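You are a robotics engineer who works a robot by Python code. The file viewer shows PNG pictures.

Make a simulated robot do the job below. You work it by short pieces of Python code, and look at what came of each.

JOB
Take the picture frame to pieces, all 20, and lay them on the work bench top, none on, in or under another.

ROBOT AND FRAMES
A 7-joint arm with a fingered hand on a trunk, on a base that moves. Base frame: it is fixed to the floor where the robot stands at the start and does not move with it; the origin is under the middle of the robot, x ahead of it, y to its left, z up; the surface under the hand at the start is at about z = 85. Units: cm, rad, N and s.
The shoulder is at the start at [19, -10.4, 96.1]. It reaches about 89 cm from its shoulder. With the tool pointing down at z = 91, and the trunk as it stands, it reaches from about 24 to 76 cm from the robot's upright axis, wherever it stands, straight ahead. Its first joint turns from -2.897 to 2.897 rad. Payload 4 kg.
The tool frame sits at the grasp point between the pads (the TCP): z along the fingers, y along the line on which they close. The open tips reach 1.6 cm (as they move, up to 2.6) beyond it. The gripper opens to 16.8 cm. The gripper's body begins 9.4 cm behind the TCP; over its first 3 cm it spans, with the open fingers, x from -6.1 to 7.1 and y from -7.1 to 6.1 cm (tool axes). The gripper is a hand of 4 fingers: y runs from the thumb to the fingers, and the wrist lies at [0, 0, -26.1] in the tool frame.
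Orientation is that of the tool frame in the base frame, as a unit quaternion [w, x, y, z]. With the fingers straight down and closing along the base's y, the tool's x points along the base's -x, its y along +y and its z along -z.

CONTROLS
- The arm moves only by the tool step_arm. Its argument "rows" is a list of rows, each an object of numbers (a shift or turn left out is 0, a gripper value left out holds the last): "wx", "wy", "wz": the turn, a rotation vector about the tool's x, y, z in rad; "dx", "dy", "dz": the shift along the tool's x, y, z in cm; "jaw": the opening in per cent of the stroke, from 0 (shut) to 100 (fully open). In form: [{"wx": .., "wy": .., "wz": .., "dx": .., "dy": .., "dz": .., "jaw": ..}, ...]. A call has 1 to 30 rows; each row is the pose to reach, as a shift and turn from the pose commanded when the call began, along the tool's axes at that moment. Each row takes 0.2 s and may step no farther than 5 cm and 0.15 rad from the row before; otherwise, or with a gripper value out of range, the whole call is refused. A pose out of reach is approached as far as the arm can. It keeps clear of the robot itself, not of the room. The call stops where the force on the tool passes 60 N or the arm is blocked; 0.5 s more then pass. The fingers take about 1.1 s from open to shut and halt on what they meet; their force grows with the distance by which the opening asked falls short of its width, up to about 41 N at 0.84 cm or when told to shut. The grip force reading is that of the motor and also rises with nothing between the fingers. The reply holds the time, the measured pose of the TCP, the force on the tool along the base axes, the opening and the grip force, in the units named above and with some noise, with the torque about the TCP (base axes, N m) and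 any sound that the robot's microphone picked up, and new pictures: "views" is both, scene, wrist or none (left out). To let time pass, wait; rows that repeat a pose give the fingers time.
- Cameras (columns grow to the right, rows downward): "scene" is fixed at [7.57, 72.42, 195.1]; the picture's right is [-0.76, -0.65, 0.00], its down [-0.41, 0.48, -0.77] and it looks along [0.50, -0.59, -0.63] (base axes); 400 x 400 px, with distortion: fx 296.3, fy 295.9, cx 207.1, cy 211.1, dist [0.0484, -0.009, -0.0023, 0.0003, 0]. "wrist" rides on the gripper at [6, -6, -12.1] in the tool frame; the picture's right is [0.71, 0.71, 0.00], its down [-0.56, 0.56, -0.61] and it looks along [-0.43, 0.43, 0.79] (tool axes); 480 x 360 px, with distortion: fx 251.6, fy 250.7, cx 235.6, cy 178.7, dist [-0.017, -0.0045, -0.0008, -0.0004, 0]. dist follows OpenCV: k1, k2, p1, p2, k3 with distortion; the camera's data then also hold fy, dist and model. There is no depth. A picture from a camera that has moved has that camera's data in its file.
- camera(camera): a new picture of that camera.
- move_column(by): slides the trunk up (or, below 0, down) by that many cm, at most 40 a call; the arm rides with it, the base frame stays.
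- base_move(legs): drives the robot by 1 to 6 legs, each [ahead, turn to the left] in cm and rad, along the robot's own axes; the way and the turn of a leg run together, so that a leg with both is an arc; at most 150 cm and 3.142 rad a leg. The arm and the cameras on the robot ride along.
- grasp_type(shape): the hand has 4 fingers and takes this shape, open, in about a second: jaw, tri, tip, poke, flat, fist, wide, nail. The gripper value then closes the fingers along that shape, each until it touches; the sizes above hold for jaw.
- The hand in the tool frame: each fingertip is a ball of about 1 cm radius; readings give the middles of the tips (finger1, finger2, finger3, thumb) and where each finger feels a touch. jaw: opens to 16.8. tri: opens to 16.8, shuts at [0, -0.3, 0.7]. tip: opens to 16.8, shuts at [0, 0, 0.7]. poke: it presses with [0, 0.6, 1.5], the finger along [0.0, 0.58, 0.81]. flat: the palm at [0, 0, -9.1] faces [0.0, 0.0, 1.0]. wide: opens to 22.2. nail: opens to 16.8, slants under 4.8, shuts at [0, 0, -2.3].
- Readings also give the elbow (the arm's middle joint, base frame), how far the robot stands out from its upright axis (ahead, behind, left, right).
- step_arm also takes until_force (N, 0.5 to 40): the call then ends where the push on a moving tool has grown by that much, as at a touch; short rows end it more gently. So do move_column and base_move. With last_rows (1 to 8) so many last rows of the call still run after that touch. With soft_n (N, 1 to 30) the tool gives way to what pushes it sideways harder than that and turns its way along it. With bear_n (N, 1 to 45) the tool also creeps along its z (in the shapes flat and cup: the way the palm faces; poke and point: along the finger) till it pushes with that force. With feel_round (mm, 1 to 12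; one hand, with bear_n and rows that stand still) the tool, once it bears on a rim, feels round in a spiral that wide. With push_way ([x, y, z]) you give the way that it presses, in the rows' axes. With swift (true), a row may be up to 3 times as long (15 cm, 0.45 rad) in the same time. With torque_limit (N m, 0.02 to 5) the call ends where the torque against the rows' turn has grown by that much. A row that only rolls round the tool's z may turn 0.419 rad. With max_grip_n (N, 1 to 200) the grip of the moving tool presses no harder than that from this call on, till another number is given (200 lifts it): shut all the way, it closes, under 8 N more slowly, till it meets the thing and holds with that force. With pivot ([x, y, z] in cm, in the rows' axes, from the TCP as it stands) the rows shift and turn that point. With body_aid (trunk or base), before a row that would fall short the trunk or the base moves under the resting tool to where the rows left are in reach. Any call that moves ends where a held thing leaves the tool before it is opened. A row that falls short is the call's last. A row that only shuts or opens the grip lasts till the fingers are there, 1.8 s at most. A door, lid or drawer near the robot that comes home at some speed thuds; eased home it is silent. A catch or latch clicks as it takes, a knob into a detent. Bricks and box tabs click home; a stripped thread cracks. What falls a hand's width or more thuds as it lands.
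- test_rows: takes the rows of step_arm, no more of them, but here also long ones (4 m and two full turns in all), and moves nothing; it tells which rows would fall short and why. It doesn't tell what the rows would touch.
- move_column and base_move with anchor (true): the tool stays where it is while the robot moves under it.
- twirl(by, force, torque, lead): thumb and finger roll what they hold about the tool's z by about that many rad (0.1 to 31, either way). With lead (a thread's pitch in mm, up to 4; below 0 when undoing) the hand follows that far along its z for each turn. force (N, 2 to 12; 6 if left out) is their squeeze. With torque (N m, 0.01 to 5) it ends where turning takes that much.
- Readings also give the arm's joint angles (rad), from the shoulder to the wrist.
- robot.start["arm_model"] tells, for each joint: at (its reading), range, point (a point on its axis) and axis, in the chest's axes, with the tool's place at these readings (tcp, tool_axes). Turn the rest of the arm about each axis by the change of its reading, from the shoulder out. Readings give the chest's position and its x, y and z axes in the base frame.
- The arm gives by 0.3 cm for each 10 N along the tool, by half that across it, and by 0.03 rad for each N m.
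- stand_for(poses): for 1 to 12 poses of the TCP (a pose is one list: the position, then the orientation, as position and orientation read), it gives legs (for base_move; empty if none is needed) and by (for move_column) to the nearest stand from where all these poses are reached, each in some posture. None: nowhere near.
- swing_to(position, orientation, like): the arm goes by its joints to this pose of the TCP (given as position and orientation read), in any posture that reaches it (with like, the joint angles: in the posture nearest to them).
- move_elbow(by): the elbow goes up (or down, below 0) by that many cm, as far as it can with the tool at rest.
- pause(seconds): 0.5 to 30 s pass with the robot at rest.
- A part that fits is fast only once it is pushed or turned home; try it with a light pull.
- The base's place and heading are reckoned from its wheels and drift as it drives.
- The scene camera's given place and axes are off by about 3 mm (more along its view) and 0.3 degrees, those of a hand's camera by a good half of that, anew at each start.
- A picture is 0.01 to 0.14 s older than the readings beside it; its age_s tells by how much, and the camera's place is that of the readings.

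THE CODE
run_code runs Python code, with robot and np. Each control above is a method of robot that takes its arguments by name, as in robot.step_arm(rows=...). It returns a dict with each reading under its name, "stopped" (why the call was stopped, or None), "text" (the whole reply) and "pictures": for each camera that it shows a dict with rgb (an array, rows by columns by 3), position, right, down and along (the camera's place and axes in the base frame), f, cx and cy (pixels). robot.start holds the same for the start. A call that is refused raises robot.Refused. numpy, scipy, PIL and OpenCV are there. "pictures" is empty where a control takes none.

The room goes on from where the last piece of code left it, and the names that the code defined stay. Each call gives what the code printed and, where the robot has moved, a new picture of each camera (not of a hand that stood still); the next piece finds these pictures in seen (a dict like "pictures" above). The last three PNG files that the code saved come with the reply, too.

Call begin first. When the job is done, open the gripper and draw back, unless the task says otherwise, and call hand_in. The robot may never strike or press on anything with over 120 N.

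Request:
begin()

```text
The code runs in /workdir/runs/start0.
t: 0.0
position: [40.95, 4.68, 111.4]
orientation: [0.0, 0.0, 1.0, 0.0]
force: [0.5, 0.1, -1.5]
wrist_torque: [0.01, 0.02, 0.04]
gripper_width: 16.77
grasp_force: 0.0
shape: jaw
fingertips: [[9.33, 0.03, 0.71], [0.01, 9.28, 0.79], [-9.28, 0.0, 0.65], [0.05, -9.32, 0.71]]
joint angles: [0.674, -1.274, -0.187, 1.641, 0.0, 1.688, -0.969]
elbow: [17.93, -10.95, 130.64]
trunk travel left (down, up): [-52.5, 6.5]
robot x, y, heading: [-0.12, -0.24, 0.002]
stands out: [51.5, 25.5, 26.7, 26.7]
chest position: [0.0, -0.01, 104.04]
chest axes: [[1.0, 0.0, 0.0], [0.0, 1.0, 0.0], [0.0, 0.0, 1.0]]
at 0 s; pictures: scene, wrist
```

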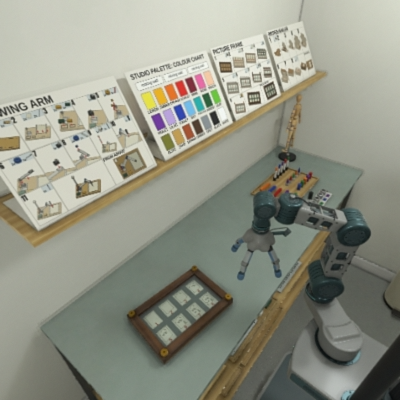

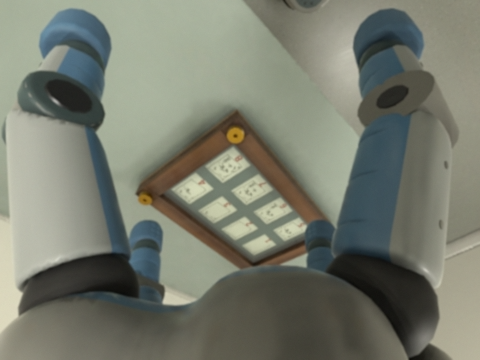

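```python
from PIL import Image
import cv2
print(robot.start.keys())
print(robot.start['arm_model'])
for k,v in robot.start['pictures'].items():
    print(k,{a:b for a,b in v.items() if a!='rgb'})
im=robot.start['pictures']['scene']['rgb']
Image.fromarray(im).resize((1200,1200),Image.LANCZOS).save('scene.png')
Image.fromarray(im[20:130,200:320]).resize((1200,1100),Image.LANCZOS).save('sheet.png')
Image.fromarray(im[250:380,110:250]).resize((1120,1040),Image.LANCZOS).save('fr.png')
```

```text
dict_keys(['stopped', 'text', 't', 'position', 'orientation', 'force', 'wrist_torque', 'gripper_width', 'grasp_force', 'shape', 'fingertips', 'joint angles', 'elbow', 'trunk travel left (down, up)', 'robot x, y, heading', 'stands out', 'chest position', 'chest axes', 'pictures', 'arm_model'])
{'at': [0.67352, -1.27496, -0.18658, 1.64043, -0.00052, 1.68756, -0.96883], 'range': [[-2.86234, 2.86234], [-2.35619, 2.35619], [-1.46608, 2.05949], [0.03491, 2.56563], [-1.46608, 1.46608], [-2.00713, 2.00713], [-3.00197, 3.00197]], 'point': [[6.0, 0.0, -15.97], [18.97, -10.36, -7.97], [18.97, -10.36, 0.01], [17.88, -11.11, 26.45], [34.85, 0.54, 32.48], [40.98, 4.75, 33.36], [40.98, 4.75, 26.36]], 'axis': [[0.0, 0.0, -1.0], [0.0, 0.0, -1.0], [-0.5658, 0.8246, 0.0], [-0.5658, 0.8246, 0.0], [0.0962, 0.066, -0.9932], [-0.5663, 0.8242, 0.0], [0.0001, 0.0, -1.0]], 'slides': [False, False, False, False, False, False, False], 'tcp': [40.99, 4.75, 7.28], 'tool_axes': [[-1.0, 0.0, -0.0001], [0.0, 1.0, 0.0], [0.0001, 0.0, -1.0]]}
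scene {'position': array([  7.57,  72.42, 195.1 ]), 'right': array([-0.7638, -0.6455,  0.    ]), 'down': array([-0.4091,  0.4841, -0.7735]), 'along': array([ 0.4993, -0.5908, -0.6338]), 'f': 296.3, 'cx': 207.1, 'cy': 211.1, 'fy': 295.9, 'dist': array([ 0.0484, -0.009 , -0.0023,  0.0003,  0.    ]), 'model': 'radial', 'age_s': 0.037}
wrist {'position': array([ 34.99,  -1.31, 123.57]), 'right': array([-7.064e-01,  7.078e-01, -6.000e-04]), 'down': array([0.5589, 0.5584, 0.613 ]), 'along': array([ 0.4342,  0.4327, -0.7901]), 'f': 251.6, 'cx': 235.6, 'cy': 178.7, 'fy': 250.7, 'dist': array([-0.017 , -0.0045, -0.0008, -0.0004,  0.    ]), 'model': 'radial', 'age_s': 0.046}
at 0 s; pictures: scene.png, sheet.png, fr.png
```

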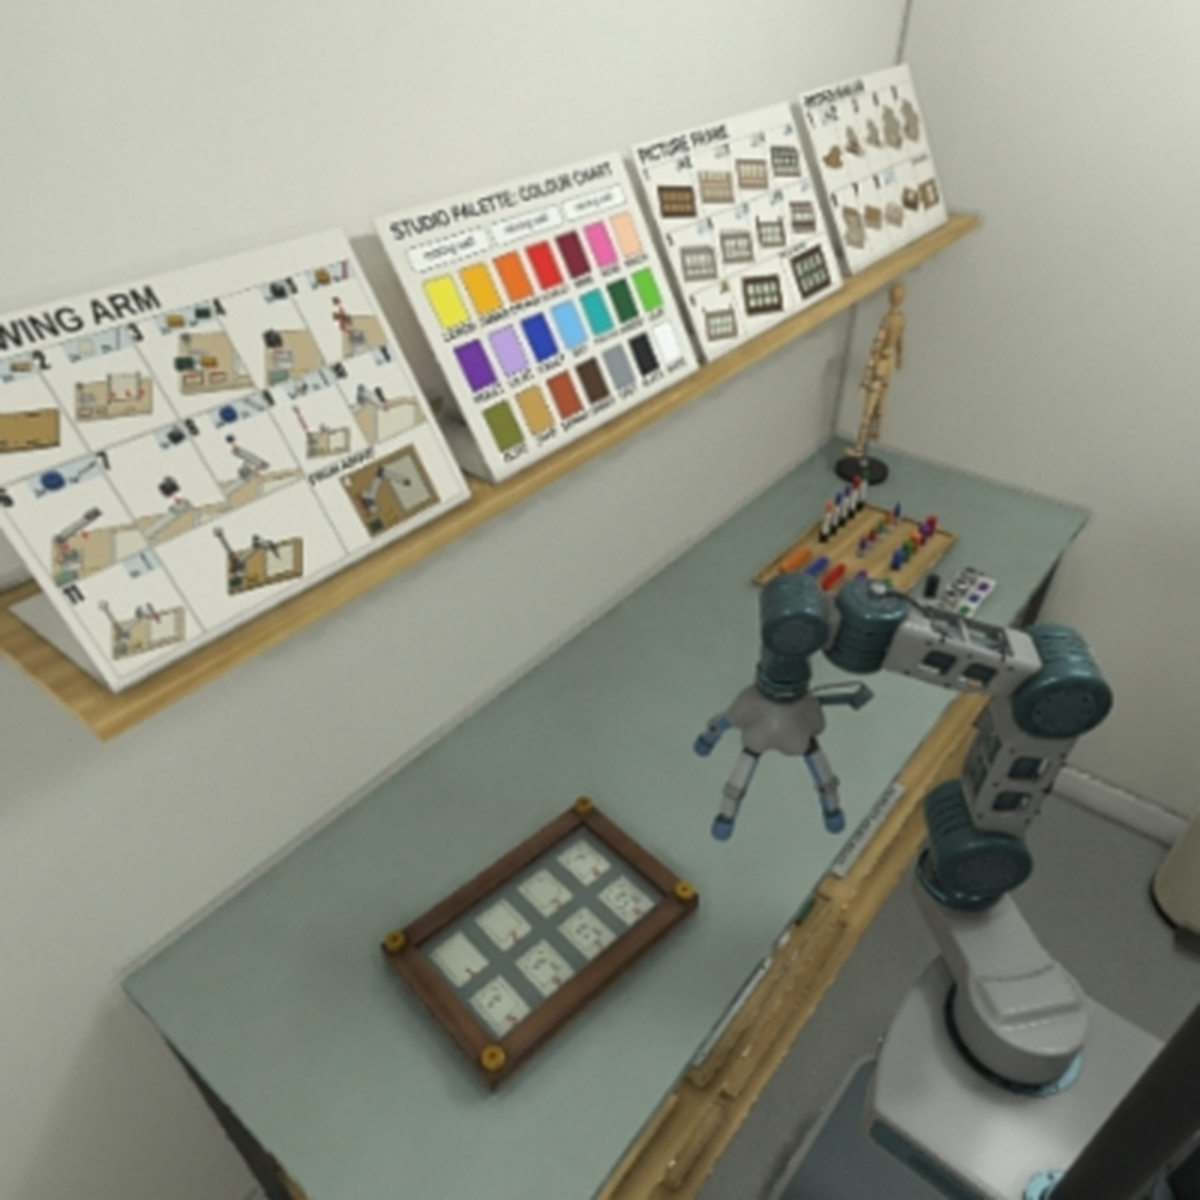

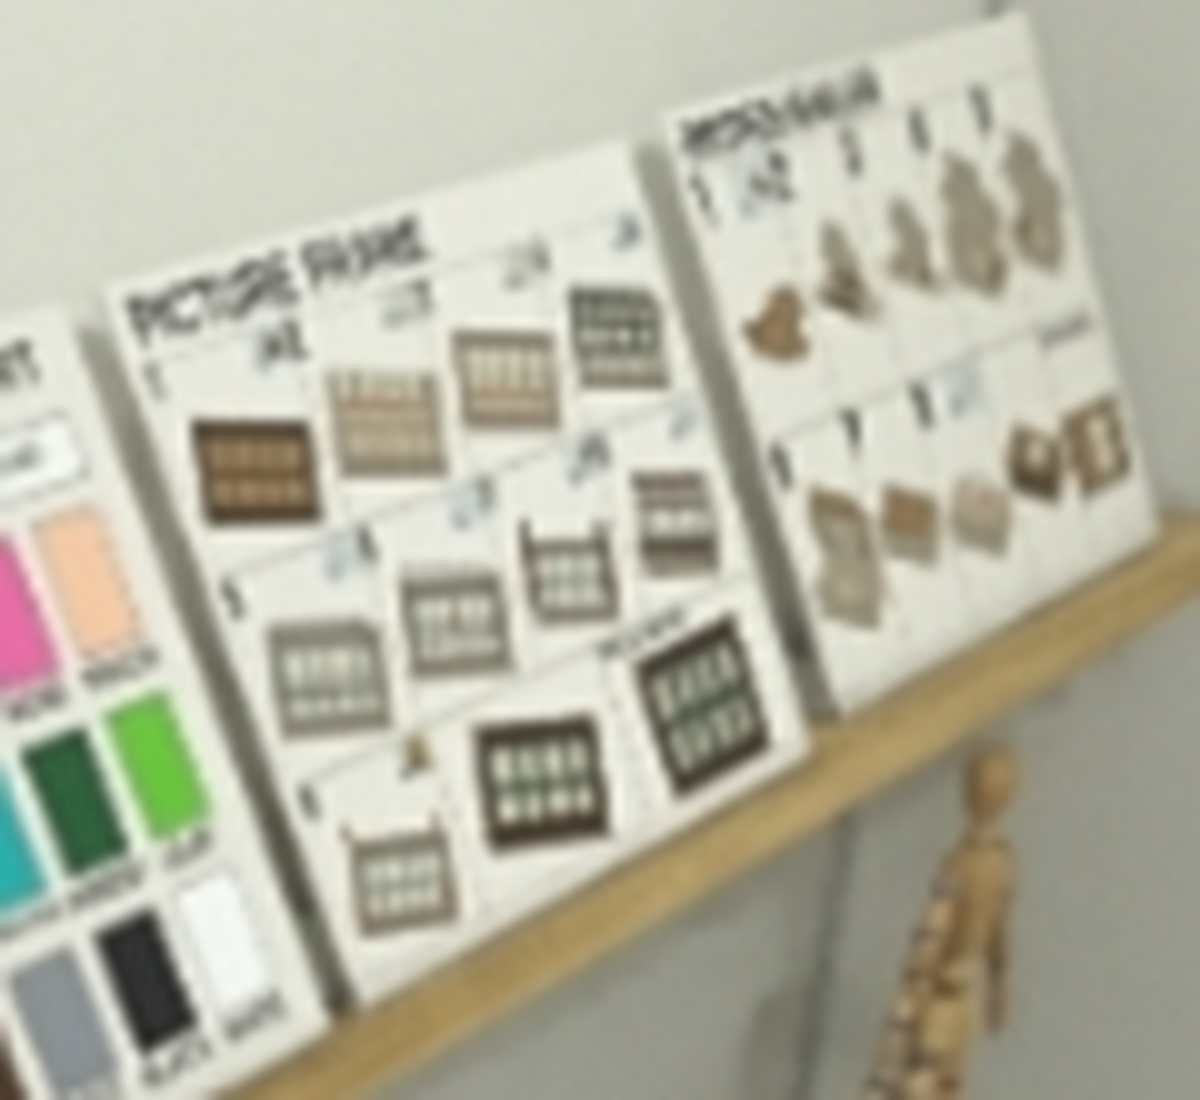

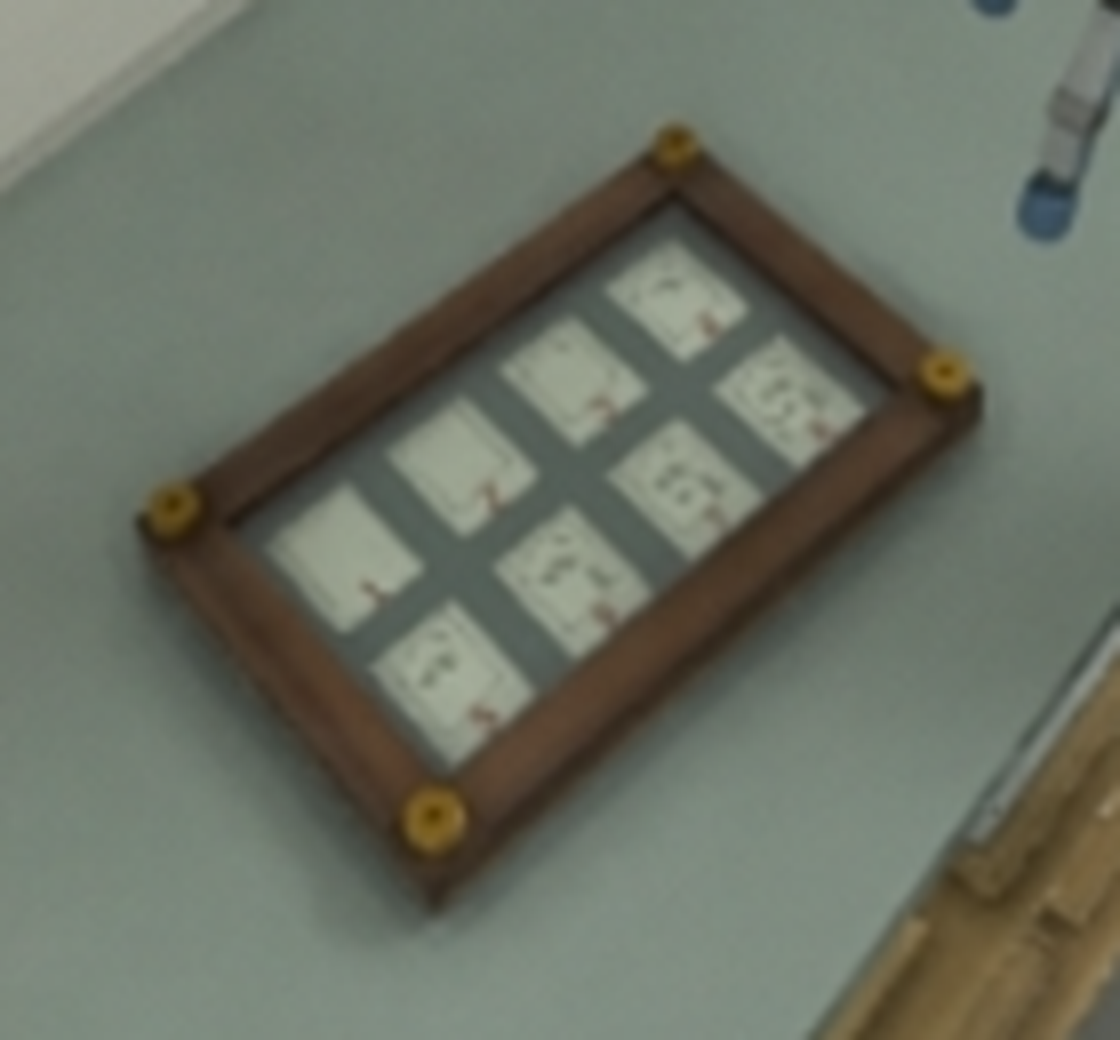

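```python
from scipy.spatial.transform import Rotation as Rot
def ray(p,u,v):
    K=np.array([[p['f'],0,p['cx']],[0,p.get('fy',p['f']),p['cy']],[0,0,1.]])
    x=cv2.undistortPoints(np.array([[[u,v]]],float),K,np.array(p['dist']))[0,0]
    d=p['right']*x[0]+p['down']*x[1]+p['along']
    return d/np.linalg.norm(d)
def onz(p,u,v,z):
    d=ray(p,u,v); return p['position']+d*(z-p['position'][2])/d[2]
def proj(p,X):
    X=np.atleast_2d(np.array(X,float))-p['position']
    Xc=np.c_[X@p['right'],X@p['down'],X@p['along']]
    K=np.array([[p['f'],0,p['cx']],[0,p.get('fy',p['f']),p['cy']],[0,0,1.]])
    return cv2.projectPoints(Xc,np.zeros(3),np.zeros(3),K,np.array(p['dist']))[0][:,0]
def tri(obs):
    A=np.zeros((3,3));b=np.zeros(3)
    for p,u,v in obs:
        d=ray(p,u,v);M=np.eye(3)-np.outer(d,d);A+=M;b+=M@p['position']
    X=np.linalg.solve(A,b)
    return X,[np.round(proj(p,X)[0]-[u,v],1) for p,u,v in obs]
np.set_printoptions(precision=2,suppress=True,linewidth=160)
S0=robot.start['pictures']['scene'];W0=robot.start['pictures']['wrist']
def s3(u,v): return ((u+.5)/3-.5,(v+.5)/3-.5)
for n,(u,v) in dict(fl=(125,985),fr=(835,437),nr=(1088,513),n1=(700,1065),n2=(905,785),n3=(600,1195),l2=(290,1195),tray1=(752,580),tray2=(957,540),man=(860,470)).items():
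    print(n,onz(S0,*s3(u,v),85))
for n,(u,v) in dict(a=(394,940),b=(584,804),c=(684,890),d=(491,1056)).items():
    print(n,onz(S0,*s3(u,v),89))
print(tri([(S0,*s3(684,890)),(W0,235,134)]))
print(tri([(S0,*s3(584,804)),(W0,145,199)]))
for z in (120,125,130,135,140):
  print(z,onz(S0,*s3(105,738),z),onz(S0,*s3(978,218),z),onz(S0,*s3(707,362),z),onz(S0,*s3(845,285),z))
```

```text
fl [97.08 66.81 85.  ]
fr [ 104.55 -129.92   85.  ]
nr [  40.72 -133.05   85.  ]
n1 [33.42 27.16 85.  ]
n2 [ 34.72 -30.26  85.  ]
n3 [33.54 45.49 85.  ]
l2 [59.52 67.12 85.  ]
tray1 [ 85.09 -61.66  85.  ]
tray2 [  58.77 -103.49   85.  ]
man [  90.75 -118.22   85.  ]
a [72.99 41.69 89.  ]
b [69.2   8.55 89.  ]
c [48.33 10.91 89.  ]
d [52.03 43.93 89.  ]
(array([47.92, 11.26, 89.54]), [array([0.3, 0.3]), array([-0.8,  1. ])])
(array([68.83,  8.92, 89.55]), [array([0. , 0.1]), array([-0.2,  0.2])])
120 [ 99.96  55.35 120.  ] [ 112.06 -215.33  120.  ] [111.6  -78.34 120.  ] [ 113.26 -139.04  120.  ]
125 [ 93.81  56.49 125.  ] [ 105.11 -196.17  125.  ] [104.68 -68.3  125.  ] [ 106.22 -124.96  125.  ]
130 [ 87.66  57.63 130.  ] [  98.15 -177.01  130.  ] [ 97.75 -58.27 130.  ] [  99.18 -110.88  130.  ]
135 [ 81.51  58.76 135.  ] [  91.19 -157.86  135.  ] [ 90.83 -48.23 135.  ] [ 92.15 -96.8  135.  ]
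140 [ 75.36  59.9  140.  ] [  84.24 -138.7   140.  ] [ 83.9  -38.19 140.  ] [ 85.11 -82.72 140.  ]
at 0 s; pictures: none, as the robot has not moved
```

```python
ST={'r':robot.start}
def q2R(q): return Rot.from_quat([q[1],q[2],q[3],q[0]]).as_matrix()
def R2q(R):
    x,y,z,w=Rot.from_matrix(R).as_quat(); return [float(w),float(x),float(y),float(z)]
def pose():
    r=ST['r']; return np.array(r['position'],float),q2R(r['orientation'])
def upd(r):
    if 'position' in r: ST['r']=r
    return r
def brief(r=None,extra=()):
    r=r or ST['r']
    print('t',r['t'],'pos',r['position'],'F',r['force'],'T',r['wrist_torque'],'w',r['gripper_width'],'gf',r['grasp_force'],'stop',r['stopped'],*[(k,r.get(k)) for k in extra])
def Rdown(yaw):
    # tool pointing down; tool y (closing line) is at angle yaw from base +y (ccw)
    return Rot.from_rotvec([0,0,yaw]).as_matrix()@np.diag([-1.,1,-1])
def mkrows(p0,R0,p1,R1,step=3.,rstep=0.12,jaw=None):
    d=R0.T@(np.array(p1,float)-p0); w=Rot.from_matrix(R0.T@R1).as_rotvec()
    n=max(1,int(np.ceil(max(np.linalg.norm(d)/step,np.linalg.norm(w)/rstep))))
    rows=[]
    for i in range(1,n+1):
        s=i/n
        row=dict(dx=float(d[0]*s),dy=float(d[1]*s),dz=float(d[2]*s),wx=float(w[0]*s),wy=float(w[1]*s),wz=float(w[2]*s))
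        if jaw is not None: row['jaw']=float(jaw)
        rows.append(row)
    return rows
CAMR=np.array([[0.7071,0.7071,0],[-0.5587,0.5587,-0.613],[-0.4335,0.4335,0.790]]).T
CAMP=np.array([6,-6,-12.1])
def campose(cp,along,down):
    a=np.array(along,float);a/=np.linalg.norm(a);d=np.array(down,float);d-=a*(d@a);d/=np.linalg.norm(d);r=np.cross(d,a)
    R=np.c_[r,d,a]@CAMR.T
    R=Rot.from_matrix(R).as_matrix()
    return np.array(cp,float)-R@CAMP,R
p,R=campose([52,-52,160],[1,-0.15,-0.2],[0,0,1])
print(p,R)
p0,R0=pose()
def test(p,R):
    p0,R0=pose()
    rows=mkrows(p0,R0,p,R,step=10,rstep=0.4)
    return robot.test_rows(rows=rows)['text']
print(test(p,R))
print(robot.stand_for(poses=[list(map(float,p))+R2q(R)])['text'])
```

```text
[ 66.18 -54.13 156.44] [[-0.42  0.63  0.65]
 [ 0.78  0.62 -0.1 ]
 [-0.46  0.46 -0.75]]
would fall short: row 3, 4, 5, 6, 7, 8 (row 3: joint 6 at its end (1 is at the shoulder); short by 5.2 cm and 0.07 rad; no clear posture reaches the last pose from here; with body_aid the robot looks for a place from which the rows are in reach)
fingertips at the last pose, as now bent (base frame): [[62.7, -46.9, 151.6], [72.5, -48.4, 160.2], [70.6, -61.4, 160.2], [60.8, -59.9, 151.6]]
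legs: None
by: None
at 0 s; pictures: scene, wrist
```

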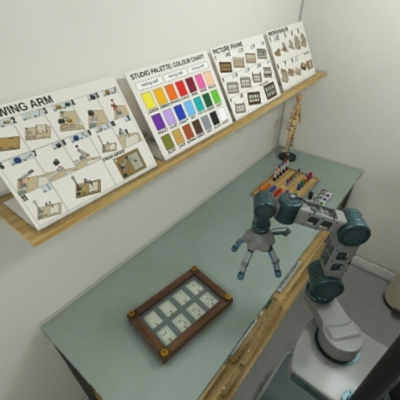

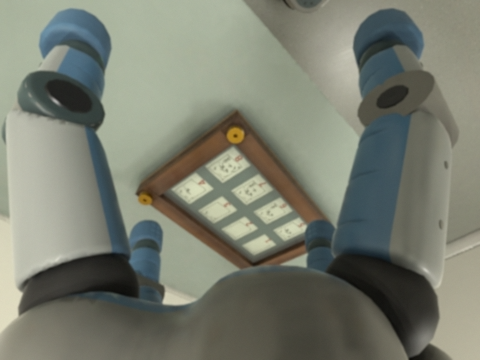

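```python
from scipy.optimize import least_squares
AM=robot.start['arm_model']
Q0=np.array(AM['at']);PT=np.array(AM['point']);AX=np.array(AM['axis']);AX/=np.linalg.norm(AX,axis=1)[:,None];RG=np.array(AM['range'])
def fk(q,chest=None,full=False):
    r=ST['r']
    C=np.array(r['chest position'] if chest is None else chest);CA=np.array(r['chest axes']).T
    R=np.eye(3);t=np.zeros(3);pts=[]
    for i in range(7):
        pts.append(C+CA@(R@PT[i]+t))
        Ri=Rot.from_rotvec(AX[i]*(q[i]-Q0[i])).as_matrix()
        ti=PT[i]-Ri@PT[i]
        t=R@ti+t;R=R@Ri
    p=C+CA@(R@np.array(AM['tcp'])+t);Rt=CA@R@np.array(AM['tool_axes']).T
    return (p,Rt,np.array(pts)) if full else (p,Rt)
def ik(p,R,q0=None,chest=None):
    q0=np.array(ST['r']['joint angles']) if q0 is None else np.array(q0)
    q0=np.clip(q0,RG[:,0]+0.031,RG[:,1]-0.031)
    def f(q):
        a,b=fk(q,chest); return np.r_[a-p,30*Rot.from_matrix(b.T@R).as_rotvec(),0.05*(q-q0)]
    s=least_squares(f,q0,bounds=(RG[:,0]+0.03,RG[:,1]-0.03))
    return s.x,np.linalg.norm(s.fun[:6])
print(fk(ST['r']['joint angles'],full=True))
for cp in ([52,-50,155],[55,-45,155]):
  for ang in range(0,360,45):
    a=np.radians(ang)
    p,R=campose(cp,[1,-0.2,-0.1],[0,np.sin(a),-np.cos(a)])
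    q,e=ik(p,R)
    print(cp,ang,p,q,round(e,2))
```

```text
(array([ 40.99,   4.69, 111.32]), array([[-1.,  0., -0.],
       [ 0.,  1., -0.],
       [ 0., -0., -1.]]), array([[  6.  ,  -0.01,  88.07],
       [ 18.97, -10.38,  96.07],
       [ 18.97, -10.38, 104.05],
       [ 17.86, -11.13, 130.49],
       [ 34.85,   0.5 , 136.52],
       [ 40.99,   4.69, 137.4 ],
       [ 40.99,   4.69, 130.4 ]]))
[52, -50, 155] 0 [ 66.47 -52.89 154.27] [ 0.57  0.64  0.75  0.06 -0.79  0.02 -2.97] 12.96
[52, -50, 155] 45 [ 66.36 -53.38 154.07] [ 0.63  0.2   0.67  0.22 -0.16  0.29 -2.97] 1.63
[52, -50, 155] 90 [ 66.27 -53.58 153.57] [ 0.62  0.06  0.53  0.27  0.19  0.69 -2.56] 7.26
[52, -50, 155] 135 [ 66.26 -53.37 153.06] [ 0.72  0.    0.48  0.26  0.    1.06 -1.74] 14.84
[52, -50, 155] 180 [ 66.34 -52.87 152.85] [ 1.03 -0.34  0.44  0.35 -0.33  1.09 -0.72] 21.73
[52, -50, 155] 225 [ 66.45 -52.38 153.05] [ 1.13 -0.1   0.53  0.4  -1.09  0.45  0.58] 24.35
[52, -50, 155] 270 [ 66.54 -52.18 153.55] [ 1.12 -0.02  0.69  0.29 -1.14  0.02  1.4 ] 20.08
[52, -50, 155] 315 [ 66.55 -52.39 154.06] [ 1.05  0.    0.79  0.24 -0.92 -0.19  2.09] 11.82
[55, -45, 155] 0 [ 69.47 -47.89 154.27] [ 0.46  0.71  0.73  0.06 -0.79  0.06 -2.97] 13.04
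[55, -45, 155] 45 [ 69.36 -48.38 154.07] [ 0.38  0.42  0.69  0.18 -0.15  0.32 -2.97] 1.75
[55, -45, 155] 90 [ 69.27 -48.58 153.57] [ 0.49  0.09  0.52  0.28  0.3   0.68 -2.64] 7.22
[55, -45, 155] 135 [ 69.26 -48.37 153.06] [ 0.59  0.07  0.46  0.26  0.06  1.07 -1.77] 14.54
[55, -45, 155] 180 [ 69.34 -47.87 152.85] [ 0.93 -0.34  0.44  0.31 -0.22  1.15 -0.78] 20.72
[55, -45, 155] 225 [ 69.45 -47.38 153.05] [ 1.06 -0.12  0.51  0.4  -1.06  0.5   0.6 ] 23.08
[55, -45, 155] 270 [ 69.54 -47.18 153.55] [ 1.05 -0.03  0.67  0.3  -1.11  0.06  1.4 ] 18.54
[55, -45, 155] 315 [ 69.55 -47.39 154.06] [ 0.97 -0.    0.76  0.25 -0.89 -0.15  2.07] 10.25
at 0 s; pictures: none, as the robot has not moved
```

```python
for cp in ([50,-45,150],[50,-50,146]):
  for ang in (0,20,45,60,75,90):
    a=np.radians(ang)
    p,R=campose(cp,[1,-0.3,0.0],[0,np.sin(a),-np.cos(a)])
    for q7 in (-2,2.5):
        q,e=ik(p,R,[0.6,0,0.4,0.6,0,0.3,q7])
        print(cp,ang,p,q,round(e,2))
```

```text
[50, -45, 150] 0 [ 64.14 -49.24 150.71] [ 0.34  0.96  0.76  0.06 -0.82 -0.03 -2.97] 12.99
[50, -45, 150] 0 [ 64.14 -49.24 150.71] [ 0.89  0.04  0.46  0.92 -0.56 -0.5   2.48] 0.0
[50, -45, 150] 20 [ 64.07 -49.47 150.67] [ 0.09  1.1   0.85  0.06 -0.57 -0.01 -2.97] 6.19
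[50, -45, 150] 20 [ 64.07 -49.47 150.67] [ 0.78  0.04  0.3   1.13 -0.25 -0.48  2.81] 0.0
[50, -45, 150] 45 [ 64.   -49.71 150.52] [-0.04  1.    0.58  0.57 -0.16 -0.04 -2.97] 0.0
[50, -45, 150] 45 [ 64.   -49.71 150.52] [ 1.39 -1.04  0.83  0.08  0.4   0.14  2.97] 0.0
[50, -45, 150] 60 [ 63.96 -49.83 150.37] [ 0.48  0.17  0.28  0.91  0.21  0.05 -2.88] 0.0
[50, -45, 150] 60 [ 63.96 -49.83 150.37] [ 1.11 -0.84  0.73  0.06  0.65  0.33  2.97] 2.54
[50, -45, 150] 75 [ 63.94 -49.9  150.19] [ 0.46  0.12  0.5   0.39  0.39  0.47 -2.82] 0.0
[50, -45, 150] 75 [ 63.94 -49.9  150.19] [ 0.88 -0.65  0.63  0.06  0.85  0.49  2.97] 5.51
[50, -45, 150] 90 [ 63.93 -49.93 150.  ] [ 0.46  0.12  0.5   0.31  0.44  0.66 -2.65] 2.62
[50, -45, 150] 90 [ 63.93 -49.93 150.  ] [ 0.77 -0.56  0.56  0.06  1.03  0.61  2.97] 9.22
[50, -50, 146] 0 [ 64.14 -54.24 146.71] [ 0.39  0.92  0.85  0.06 -0.8  -0.07 -2.97] 14.63
[50, -50, 146] 0 [ 64.14 -54.24 146.71] [ 0.92  0.08  0.64  0.77 -0.63 -0.53  2.48] 0.0
[50, -50, 146] 20 [ 64.07 -54.47 146.67] [ 0.17  1.03  0.94  0.06 -0.57 -0.08 -2.97] 7.14
[50, -50, 146] 20 [ 64.07 -54.47 146.67] [ 0.81  0.08  0.44  1.07 -0.34 -0.56  2.8 ] 0.0
[50, -50, 146] 45 [ 64.   -54.71 146.52] [ 0.05  0.96  0.66  0.59 -0.21 -0.15 -2.97] 0.0
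[50, -50, 146] 45 [ 64.   -54.71 146.52] [ 1.46 -1.05  0.92  0.06  0.36  0.1   2.97] 2.19
[50, -50, 146] 60 [ 63.96 -54.83 146.37] [ 0.57  0.17  0.34  0.98  0.14 -0.08 -2.84] 0.0
[50, -50, 146] 60 [ 63.96 -54.83 146.37] [ 1.22 -0.9   0.81  0.06  0.63  0.3   2.97] 5.06
[50, -50, 146] 75 [ 63.94 -54.9  146.19] [ 0.54  0.15  0.43  0.7   0.25  0.27 -2.68] 0.0
[50, -50, 146] 75 [ 63.94 -54.9  146.19] [ 0.98 -0.7   0.7   0.06  0.84  0.49  2.97] 7.71
[50, -50, 146] 90 [ 63.93 -54.93 146.  ] [ 0.57  0.07  0.59  0.29  0.36  0.63 -2.58] 1.42
[50, -50, 146] 90 [ 63.93 -54.93 146.  ] [ 0.85 -0.58  0.61  0.06  1.01  0.64  2.97] 10.88
at 0 s; pictures: none, as the robot has not moved
```

```python
def runrows(rows,**kw):
    r=upd(robot.step_arm(rows=rows,**kw)); return r
def goto(p,R=None,step=3.,rstep=0.12,jaw=None,quiet=False,**kw):
    for it in range(6):
        p0,R0=pose()
        R1=R0 if R is None else R
        rows=mkrows(p0,R0,p,R1,step,rstep,jaw)
        r=runrows(rows[:30],**kw)
        if r['stopped'] or len(rows)<=30: break
    if not quiet: brief()
    return r
def cam(name='wrist'):
    return robot.camera(camera=name)['pictures'][name]
def save(p,fn,sc=2,box=None,rot=0):
    im=Image.fromarray(p['rgb'] if isinstance(p,dict) else p)
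    if box: im=im.crop(box)
    im=im.resize((int(im.width*sc),int(im.height*sc)),Image.LANCZOS)
    if rot: im=im.rotate(rot,Image.BICUBIC,expand=True)
    im.save(fn)
a=np.radians(60)
p,R=campose([38,-35,146],[1,-0.35,0.0],[0,np.sin(a),-np.cos(a)])
print(p,ik(p,R));print(test(p,R))
```

```text
[ 51.73 -40.45 146.37] (array([ 0.85, -0.69, -0.32,  1.73,  0.73, -0.2 , -2.92]), np.float64(0.000269643292412202))
would fall short: row 3, 4, 5, 6 (row 3: joint 5, 6 at its end (1 is at the shoulder); short by 9.5 cm and 0.314 rad; another posture of the arm reaches the last pose; with body_aid the robot looks for a place from which the rows are in reach)
fingertips at the last pose, as now bent (base frame): [[45.8, -47.0, 143.7], [56.3, -41.3, 138.2], [58.6, -34.8, 149.5], [48.0, -40.5, 154.9]]
at 0 s; pictures: scene, wrist
```

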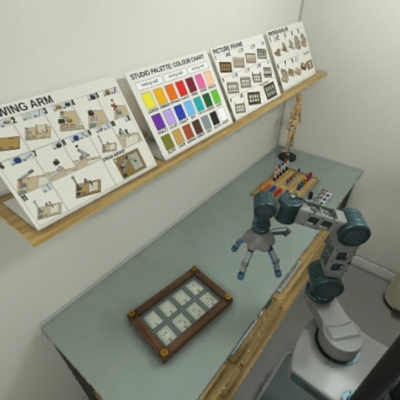

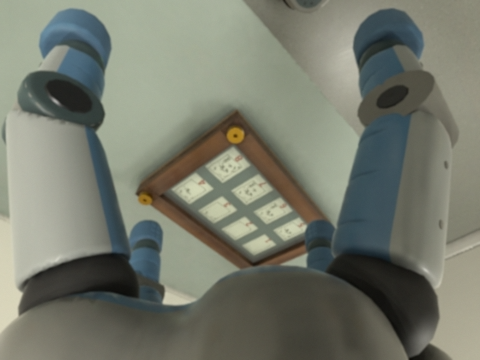

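```python
qa=np.array(ST['r']['joint angles'])
qb,e=ik(p,R,[0.6,0,0.0,1.4,0.3,-0.2,-2.8]);print(qb,e)
for s in np.linspace(0,1,8):
    a_,b_,pts=fk(qa+(qb-qa)*s,full=True);print(a_,pts[3],pts[5])
```

```text
[ 0.51  0.01 -0.39  1.79  0.38 -0.17 -2.87] 8.477112440656864e-05
[ 40.99   4.69 111.32] [ 17.86 -11.13 130.49] [ 40.99   4.69 137.4 ]
[ 49.21   3.36 112.45] [ 17.3  -10.97 130.44] [ 42.77   0.56 137.56]
[ 56.95  -1.04 115.4 ] [ 16.68 -10.56 130.37] [ 43.69  -3.66 137.71]
[ 62.76  -8.21 119.97] [ 16.05  -9.89 130.27] [ 43.75  -7.8  137.83]
[ 65.44 -17.22 125.81] [ 15.49  -8.97 130.16] [ 43.01 -11.72 137.92]
[ 64.35 -26.64 132.48] [ 15.04  -7.8  130.02] [ 41.53 -15.26 137.98]
[ 59.53 -34.86 139.51] [ 14.76  -6.42 129.86] [ 39.42 -18.32 138.02]
[ 51.73 -40.45 146.37] [ 14.71  -4.87 129.68] [ 36.78 -20.78 138.03]
at 0 s; pictures: none, as the robot has not moved
```

```python
def swing(p,R,like=None):
    kw=dict(position=[float(x) for x in p],orientation=R2q(R))
    if like is not None: kw['like']=[float(x) for x in like]
    r=upd(robot.swing_to(**kw)); brief(r,['joint angles']); return r
r=swing(p,R,qb)
V1=cam(); save(V1,'v1.png',2.5,rot=-60)
```

```text
t 2.7 pos [51.74, -40.54, 146.44] F [-0.4, -1.5, 0.0] T [-0.02, 0.02, 0.05] w 16.78 gf 0.0 stop None ('joint angles', [0.518, 0.003, -0.393, 1.792, 0.38, -0.169, -2.873])
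at 3 s; pictures: scene, wrist, v1.png
```

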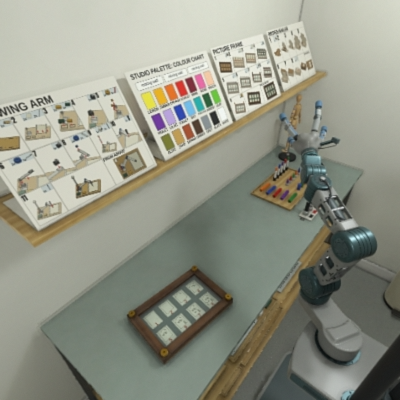

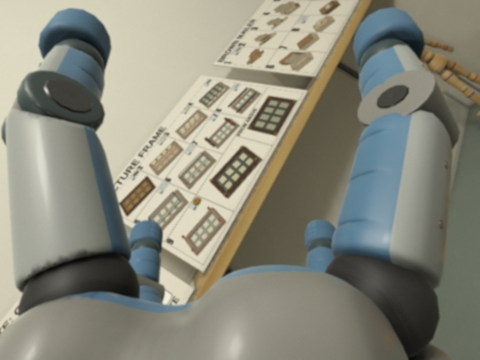

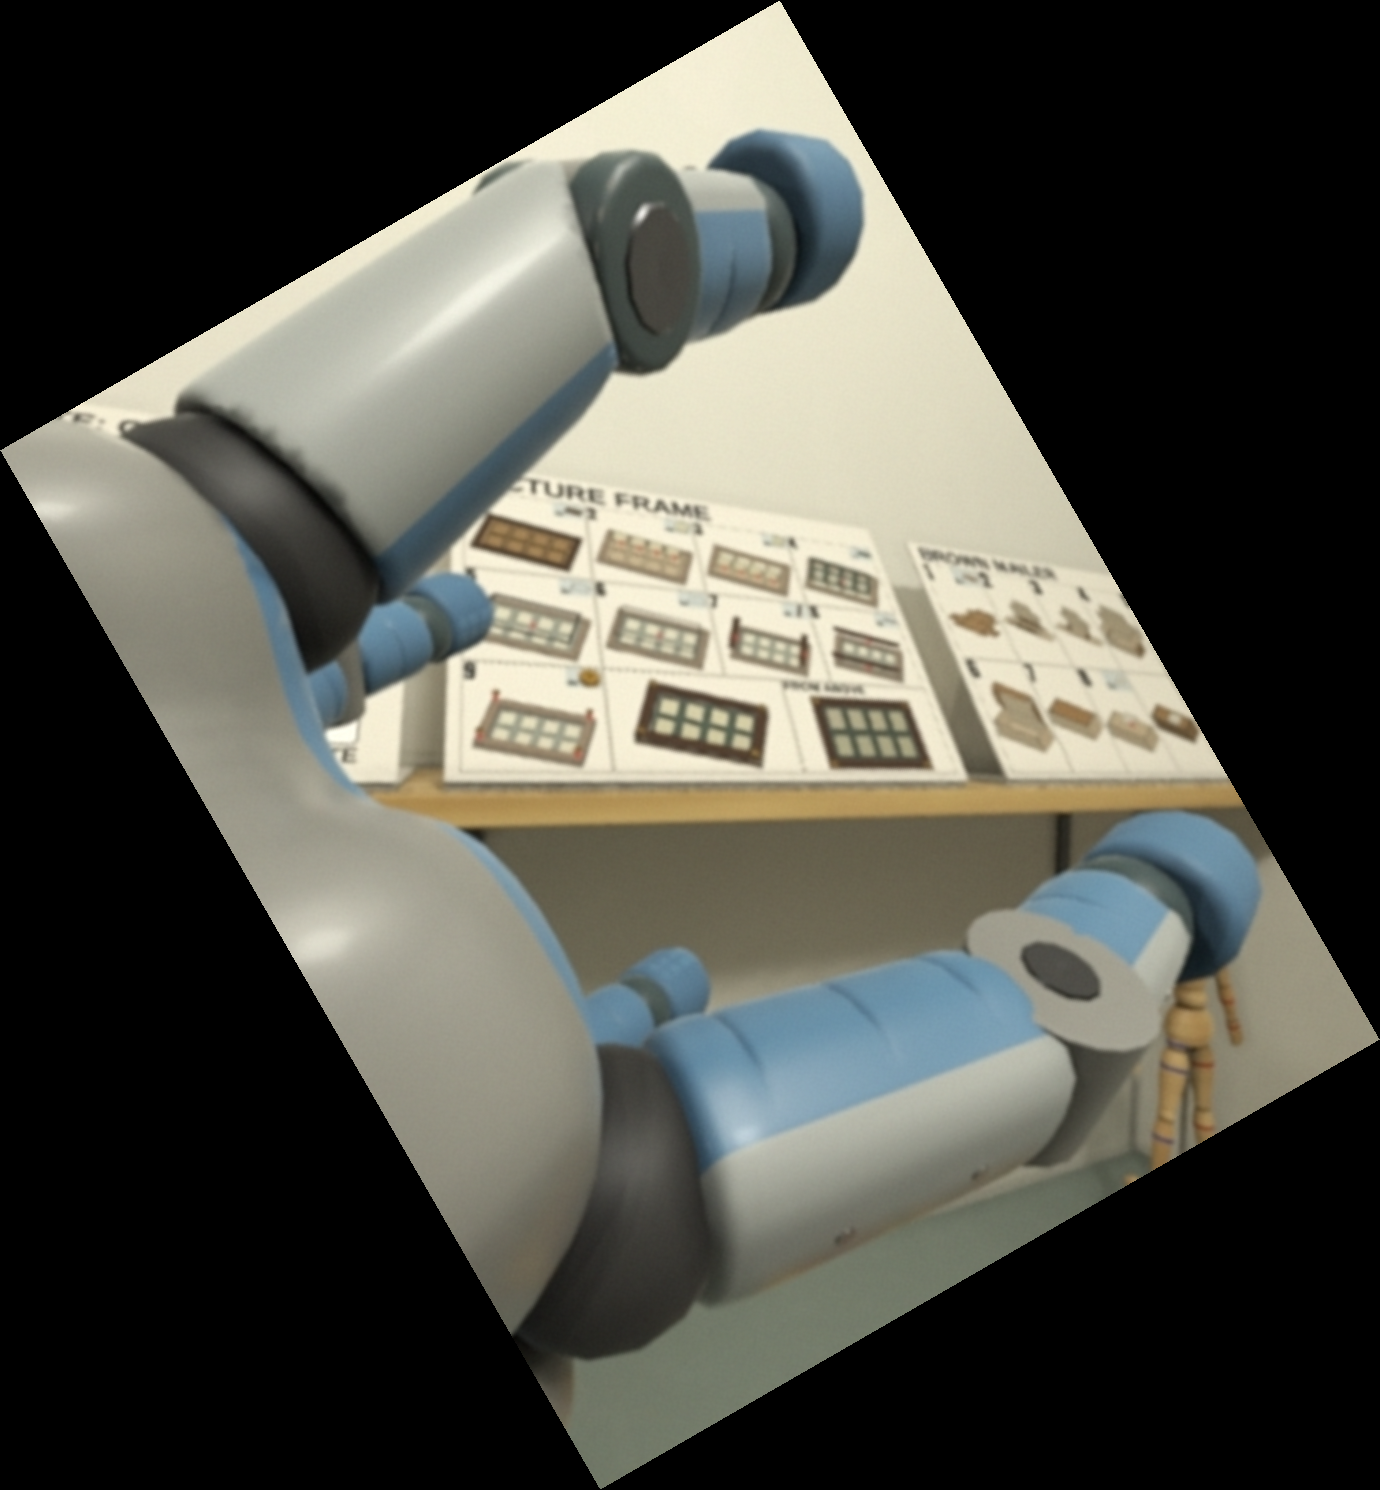

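```python
BL=tri([(S0,*s3(707,362)),(V1,203,271)]);BR=tri([(S0,*s3(845,288)),(V1,306,91)]);TR=tri([(S0,*s3(790,101)),(V1,199,75)])
print(BL,BR,TR)
BL,BR,TR=BL[0],BR[0],TR[0]
n=np.cross(BR-BL,TR-BR);n/=np.linalg.norm(n);print(n)
```

```text
(array([ 80.58, -33.42, 142.56]), [array([ 0.1, -0.4]), array([0.6, 0.8])]) (array([ 80.74, -74.63, 142.74]), [array([ 0.5, -0.6]), array([0.5, 1.7])]) (array([ 95.78, -74.48, 168.86]), [array([ 0.4, -0.4]), array([0.3, 0.9])])
[-0.87 -0.    0.5 ]
at 3 s; pictures: none, as the robot has not moved
```

```python
r=upd(robot.move_column(by=6.0)); brief(r,['chest position'])
TIPS=np.array([[9.4,0,.7],[0,9.4,.7],[-9.4,0,.7],[0,-9.4,.7]])
def sheetpt(a,b): return BL+(BR-BL)*a+(TR-BR)*b
res=[]
for (sa,sb) in ((0.25,0.6),(0.72,0.6),(0.3,0.25)):
  T=sheetpt(sa,sb);best=[]
  for el in (-0.25,-0.1,0.05):
    for az in (0,-0.25):
      al=np.array([1,az,el]);al/=np.linalg.norm(al)
      for ang in (45,60):
        a=np.radians(ang)
        p,R=campose(T-27*al,al,[0,np.sin(a),-np.cos(a)])
        cl=min((p+R@t-BL)@n for t in TIPS)-1
        q,e=ik(p,R)
        if e<0.05: print((sa,sb),el,az,ang,p,round(cl,1),q)
```

```text
t 3.9 pos [51.72, -40.59, 152.19] F [0.9, -0.5, 0.1] T [-0.03, 0.0, -0.01] w 16.78 gf 0.1 stop None ('chest position', [0.12, -0.03, 109.81])
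(0.3, 0.25) -0.25 0 45 [ 72.63 -46.26 152.59] 4.2 [ 0.48  0.34  0.52  0.57 -0.35  0.22 -2.97]
(0.3, 0.25) -0.1 0 45 [ 72.26 -46.25 150.86] 2.8 [ 0.24  0.66  0.49  0.82 -0.39 -0.13 -2.97]
(0.3, 0.25) -0.1 0 60 [ 72.24 -46.37 150.71] 2.7 [ 0.64 -0.01  0.35  0.93 -0.05  0.06 -2.82]
(0.3, 0.25) -0.1 -0.25 60 [ 72.46 -43.39 150.7 ] 2.5 [ 0.42 -0.    0.34  0.96  0.38  0.01 -2.97]
(0.3, 0.25) 0.05 0 60 [ 72.14 -46.37 148.89] 1.2 [ 0.63 -0.01  0.31  1.17 -0.01 -0.26 -2.75]
(0.3, 0.25) 0.05 -0.25 60 [ 72.36 -43.38 148.91] 1.0 [ 0.41 -0.01  0.32  1.15  0.42 -0.26 -2.8 ]
at 4 s; pictures: scene, wrist
```

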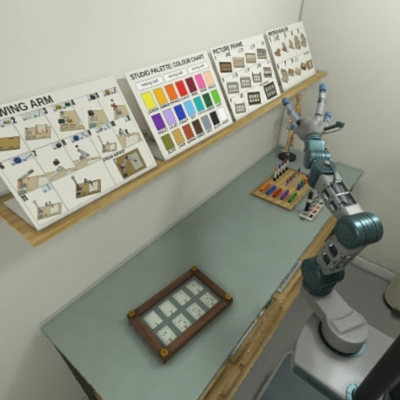

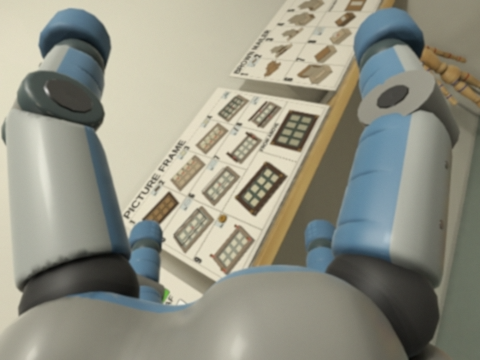

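```python
def camavg(name='wrist',n=4):
    ps=[cam(name) for i in range(n)]
    p=dict(ps[-1]); p['rgb']=np.clip(np.mean([x['rgb'] for x in ps],0)+.5,0,255).astype(np.uint8)
    for k in ('position','right','down','along'): p[k]=np.mean([x[k] for x in ps],0)
    return p
def rect(p,O,U,V,w,h,ppc):
    # plane image: origin O top-left, U right, V down (unit), w,h in cm
    xs=(np.arange(int(w*ppc))+.5)/ppc;ys=(np.arange(int(h*ppc))+.5)/ppc
    X=np.array(O,float)+xs[None,:,None]*np.array(U,float)+ys[:,None,None]*np.array(V,float)
    X=X-p['position'];x=X@p['right'];y=X@p['down'];z=X@p['along'];z=np.where(z<0.1,np.nan,z)
    x=x/z;y=y/z;k1,k2,p1,p2,k3=p['dist'];r2=x*x+y*y;f=1+k1*r2+k2*r2*r2
    u=p['f']*(x*f+2*p1*x*y+p2*(r2+2*x*x))+p['cx'];v=p['fy']*(y*f+p1*(r2+2*y*y)+2*p2*x*y)+p['cy']
    u[~(r2<2.5)]=-9;v[~(r2<2.5)]=-9
    return cv2.remap(p['rgb'],u.astype(np.float32),v.astype(np.float32),cv2.INTER_CUBIC)
al=np.array([1,-0.1,-0.1]);al/=np.linalg.norm(al);a=np.radians(60)
p,R=campose([56,-47,155],al,[0,np.sin(a),-np.cos(a)])
print(p,ik(p,R),min((p+R@t-BL)@n for t in TIPS)-1)
print(test(p,R))
```

```text
[ 70.59 -49.08 153.9 ] (array([ 0.63,  0.  ,  0.48,  0.6 ,  0.04,  0.25, -2.87]), np.float64(0.001075299293691466)) 5.705672407461434
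every row is in reach
fingertips at the last pose, as now bent (base frame): [[66.1, -56.7, 151.7], [74.4, -48.5, 145.6], [76.2, -42.0, 156.9], [67.8, -50.1, 162.9]]
at 4 s; pictures: scene, wrist
```

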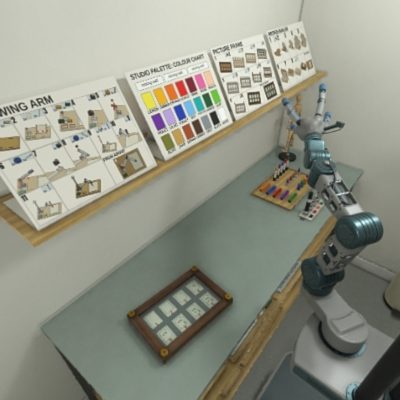

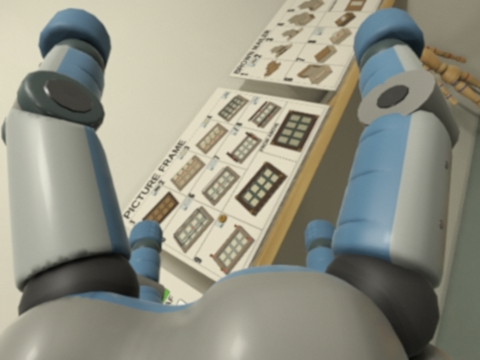

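```python
goto(p,R,step=2)
V2=camavg()
U=(BR-BL)/np.linalg.norm(BR-BL);Vv=(BR-TR)/np.linalg.norm(BR-TR)
TL=BL+TR-BR
Image.fromarray(rect(V2,TL-U-Vv,U,Vv,43,32,32)).save('sheet.png')
```

```text
t 6.6 pos [70.78, -49.0, 154.02] F [0.3, -0.7, -0.4] T [-0.01, 0.01, -0.02] w 16.78 gf 0.1 stop None
at 7 s; pictures: scene, wrist, sheet.png
```

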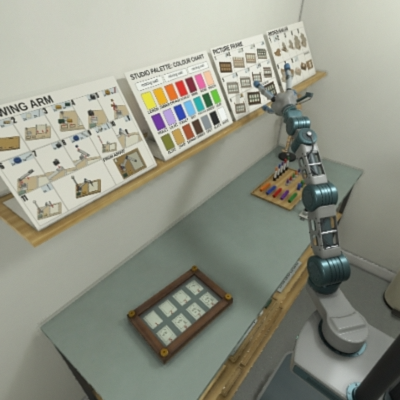

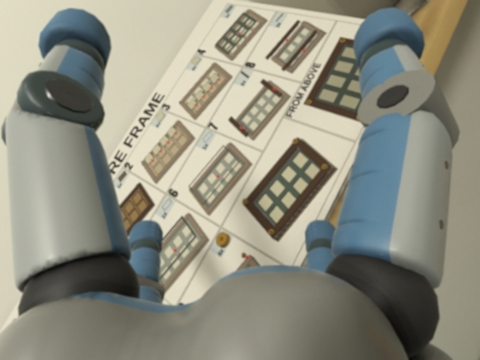

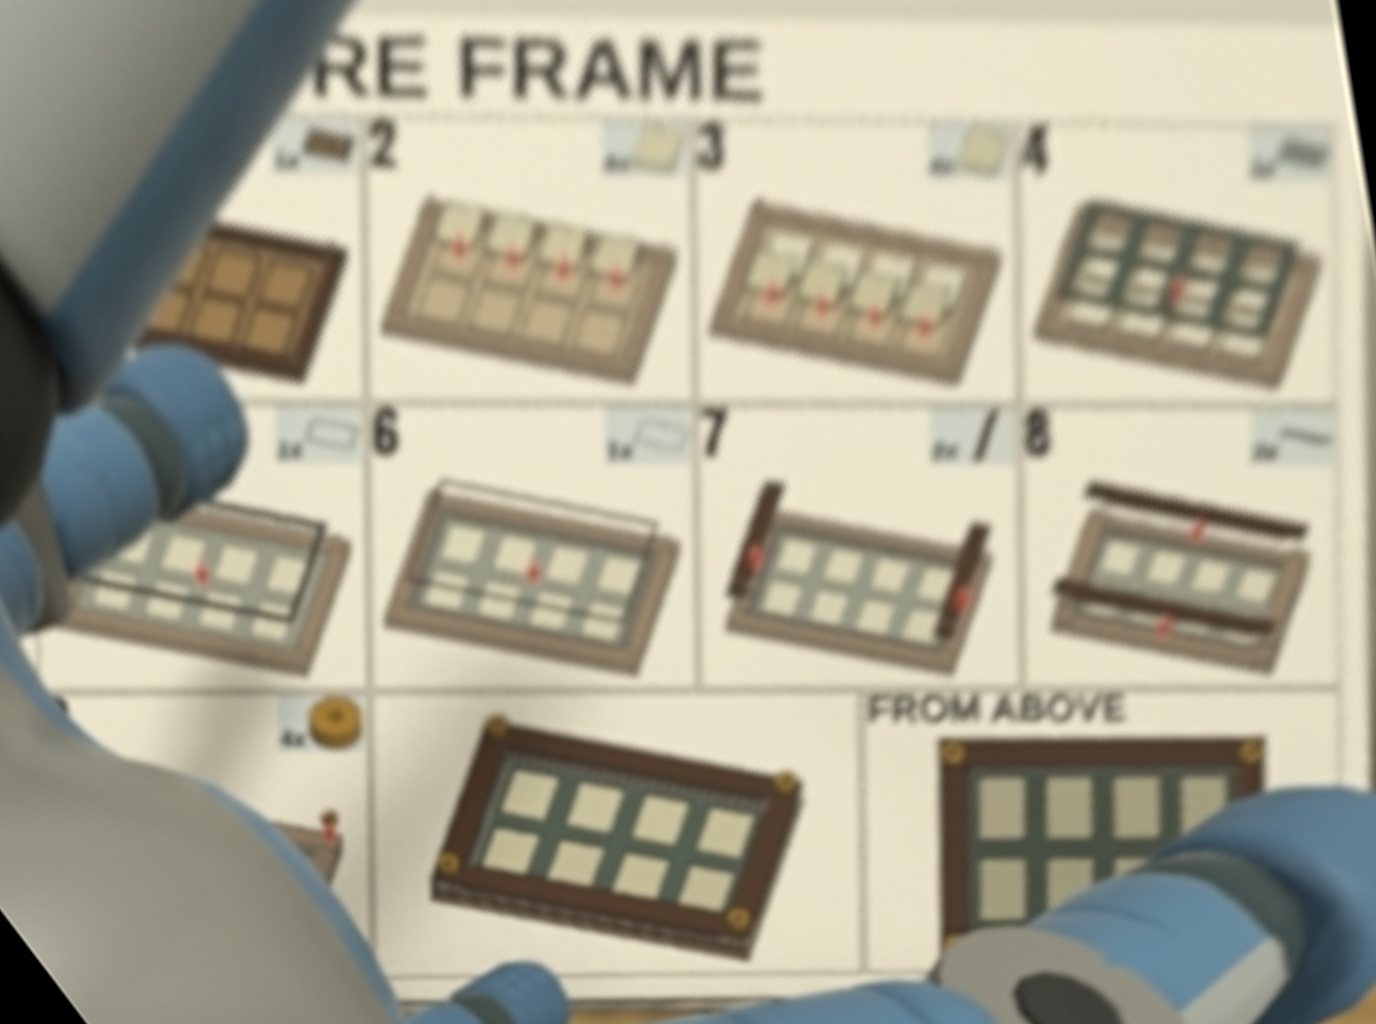

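```python
al=np.array([1,0.05,-0.1]);al/=np.linalg.norm(al);a=np.radians(60)
p,R=campose([57,-37,157],al,[0,np.sin(a),-np.cos(a)])
print(p,ik(p,R),min((p+R@t-BL)@n for t in TIPS)-1)
t=test(p,R);print(t)
if t.startswith('every'):
    goto(p,R,step=2)
    V3=camavg()
    Image.fromarray(rect(V3,TL-U-Vv,U,Vv,32,32,38)).save('sheet.png')
```

```text
[ 71.74 -36.88 155.88] (array([ 0.57, -0.11,  0.21,  0.94,  0.07,  0.2 , -2.87]), np.float64(0.00015667731682263896)) 5.788168130665472
every row is in reach
fingertips at the last pose, as now bent (base frame): [[68.2, -45.1, 153.4], [75.3, -35.7, 147.5], [76.1, -29.2, 158.9], [69.0, -38.5, 164.8]]
t 8.4 pos [71.6, -36.65, 155.98] F [-0.1, -0.2, -0.4] T [0.02, 0.03, 0.0] w 16.78 gf 0.1 stop None
at 8 s; pictures: scene, wrist, sheet.png
```

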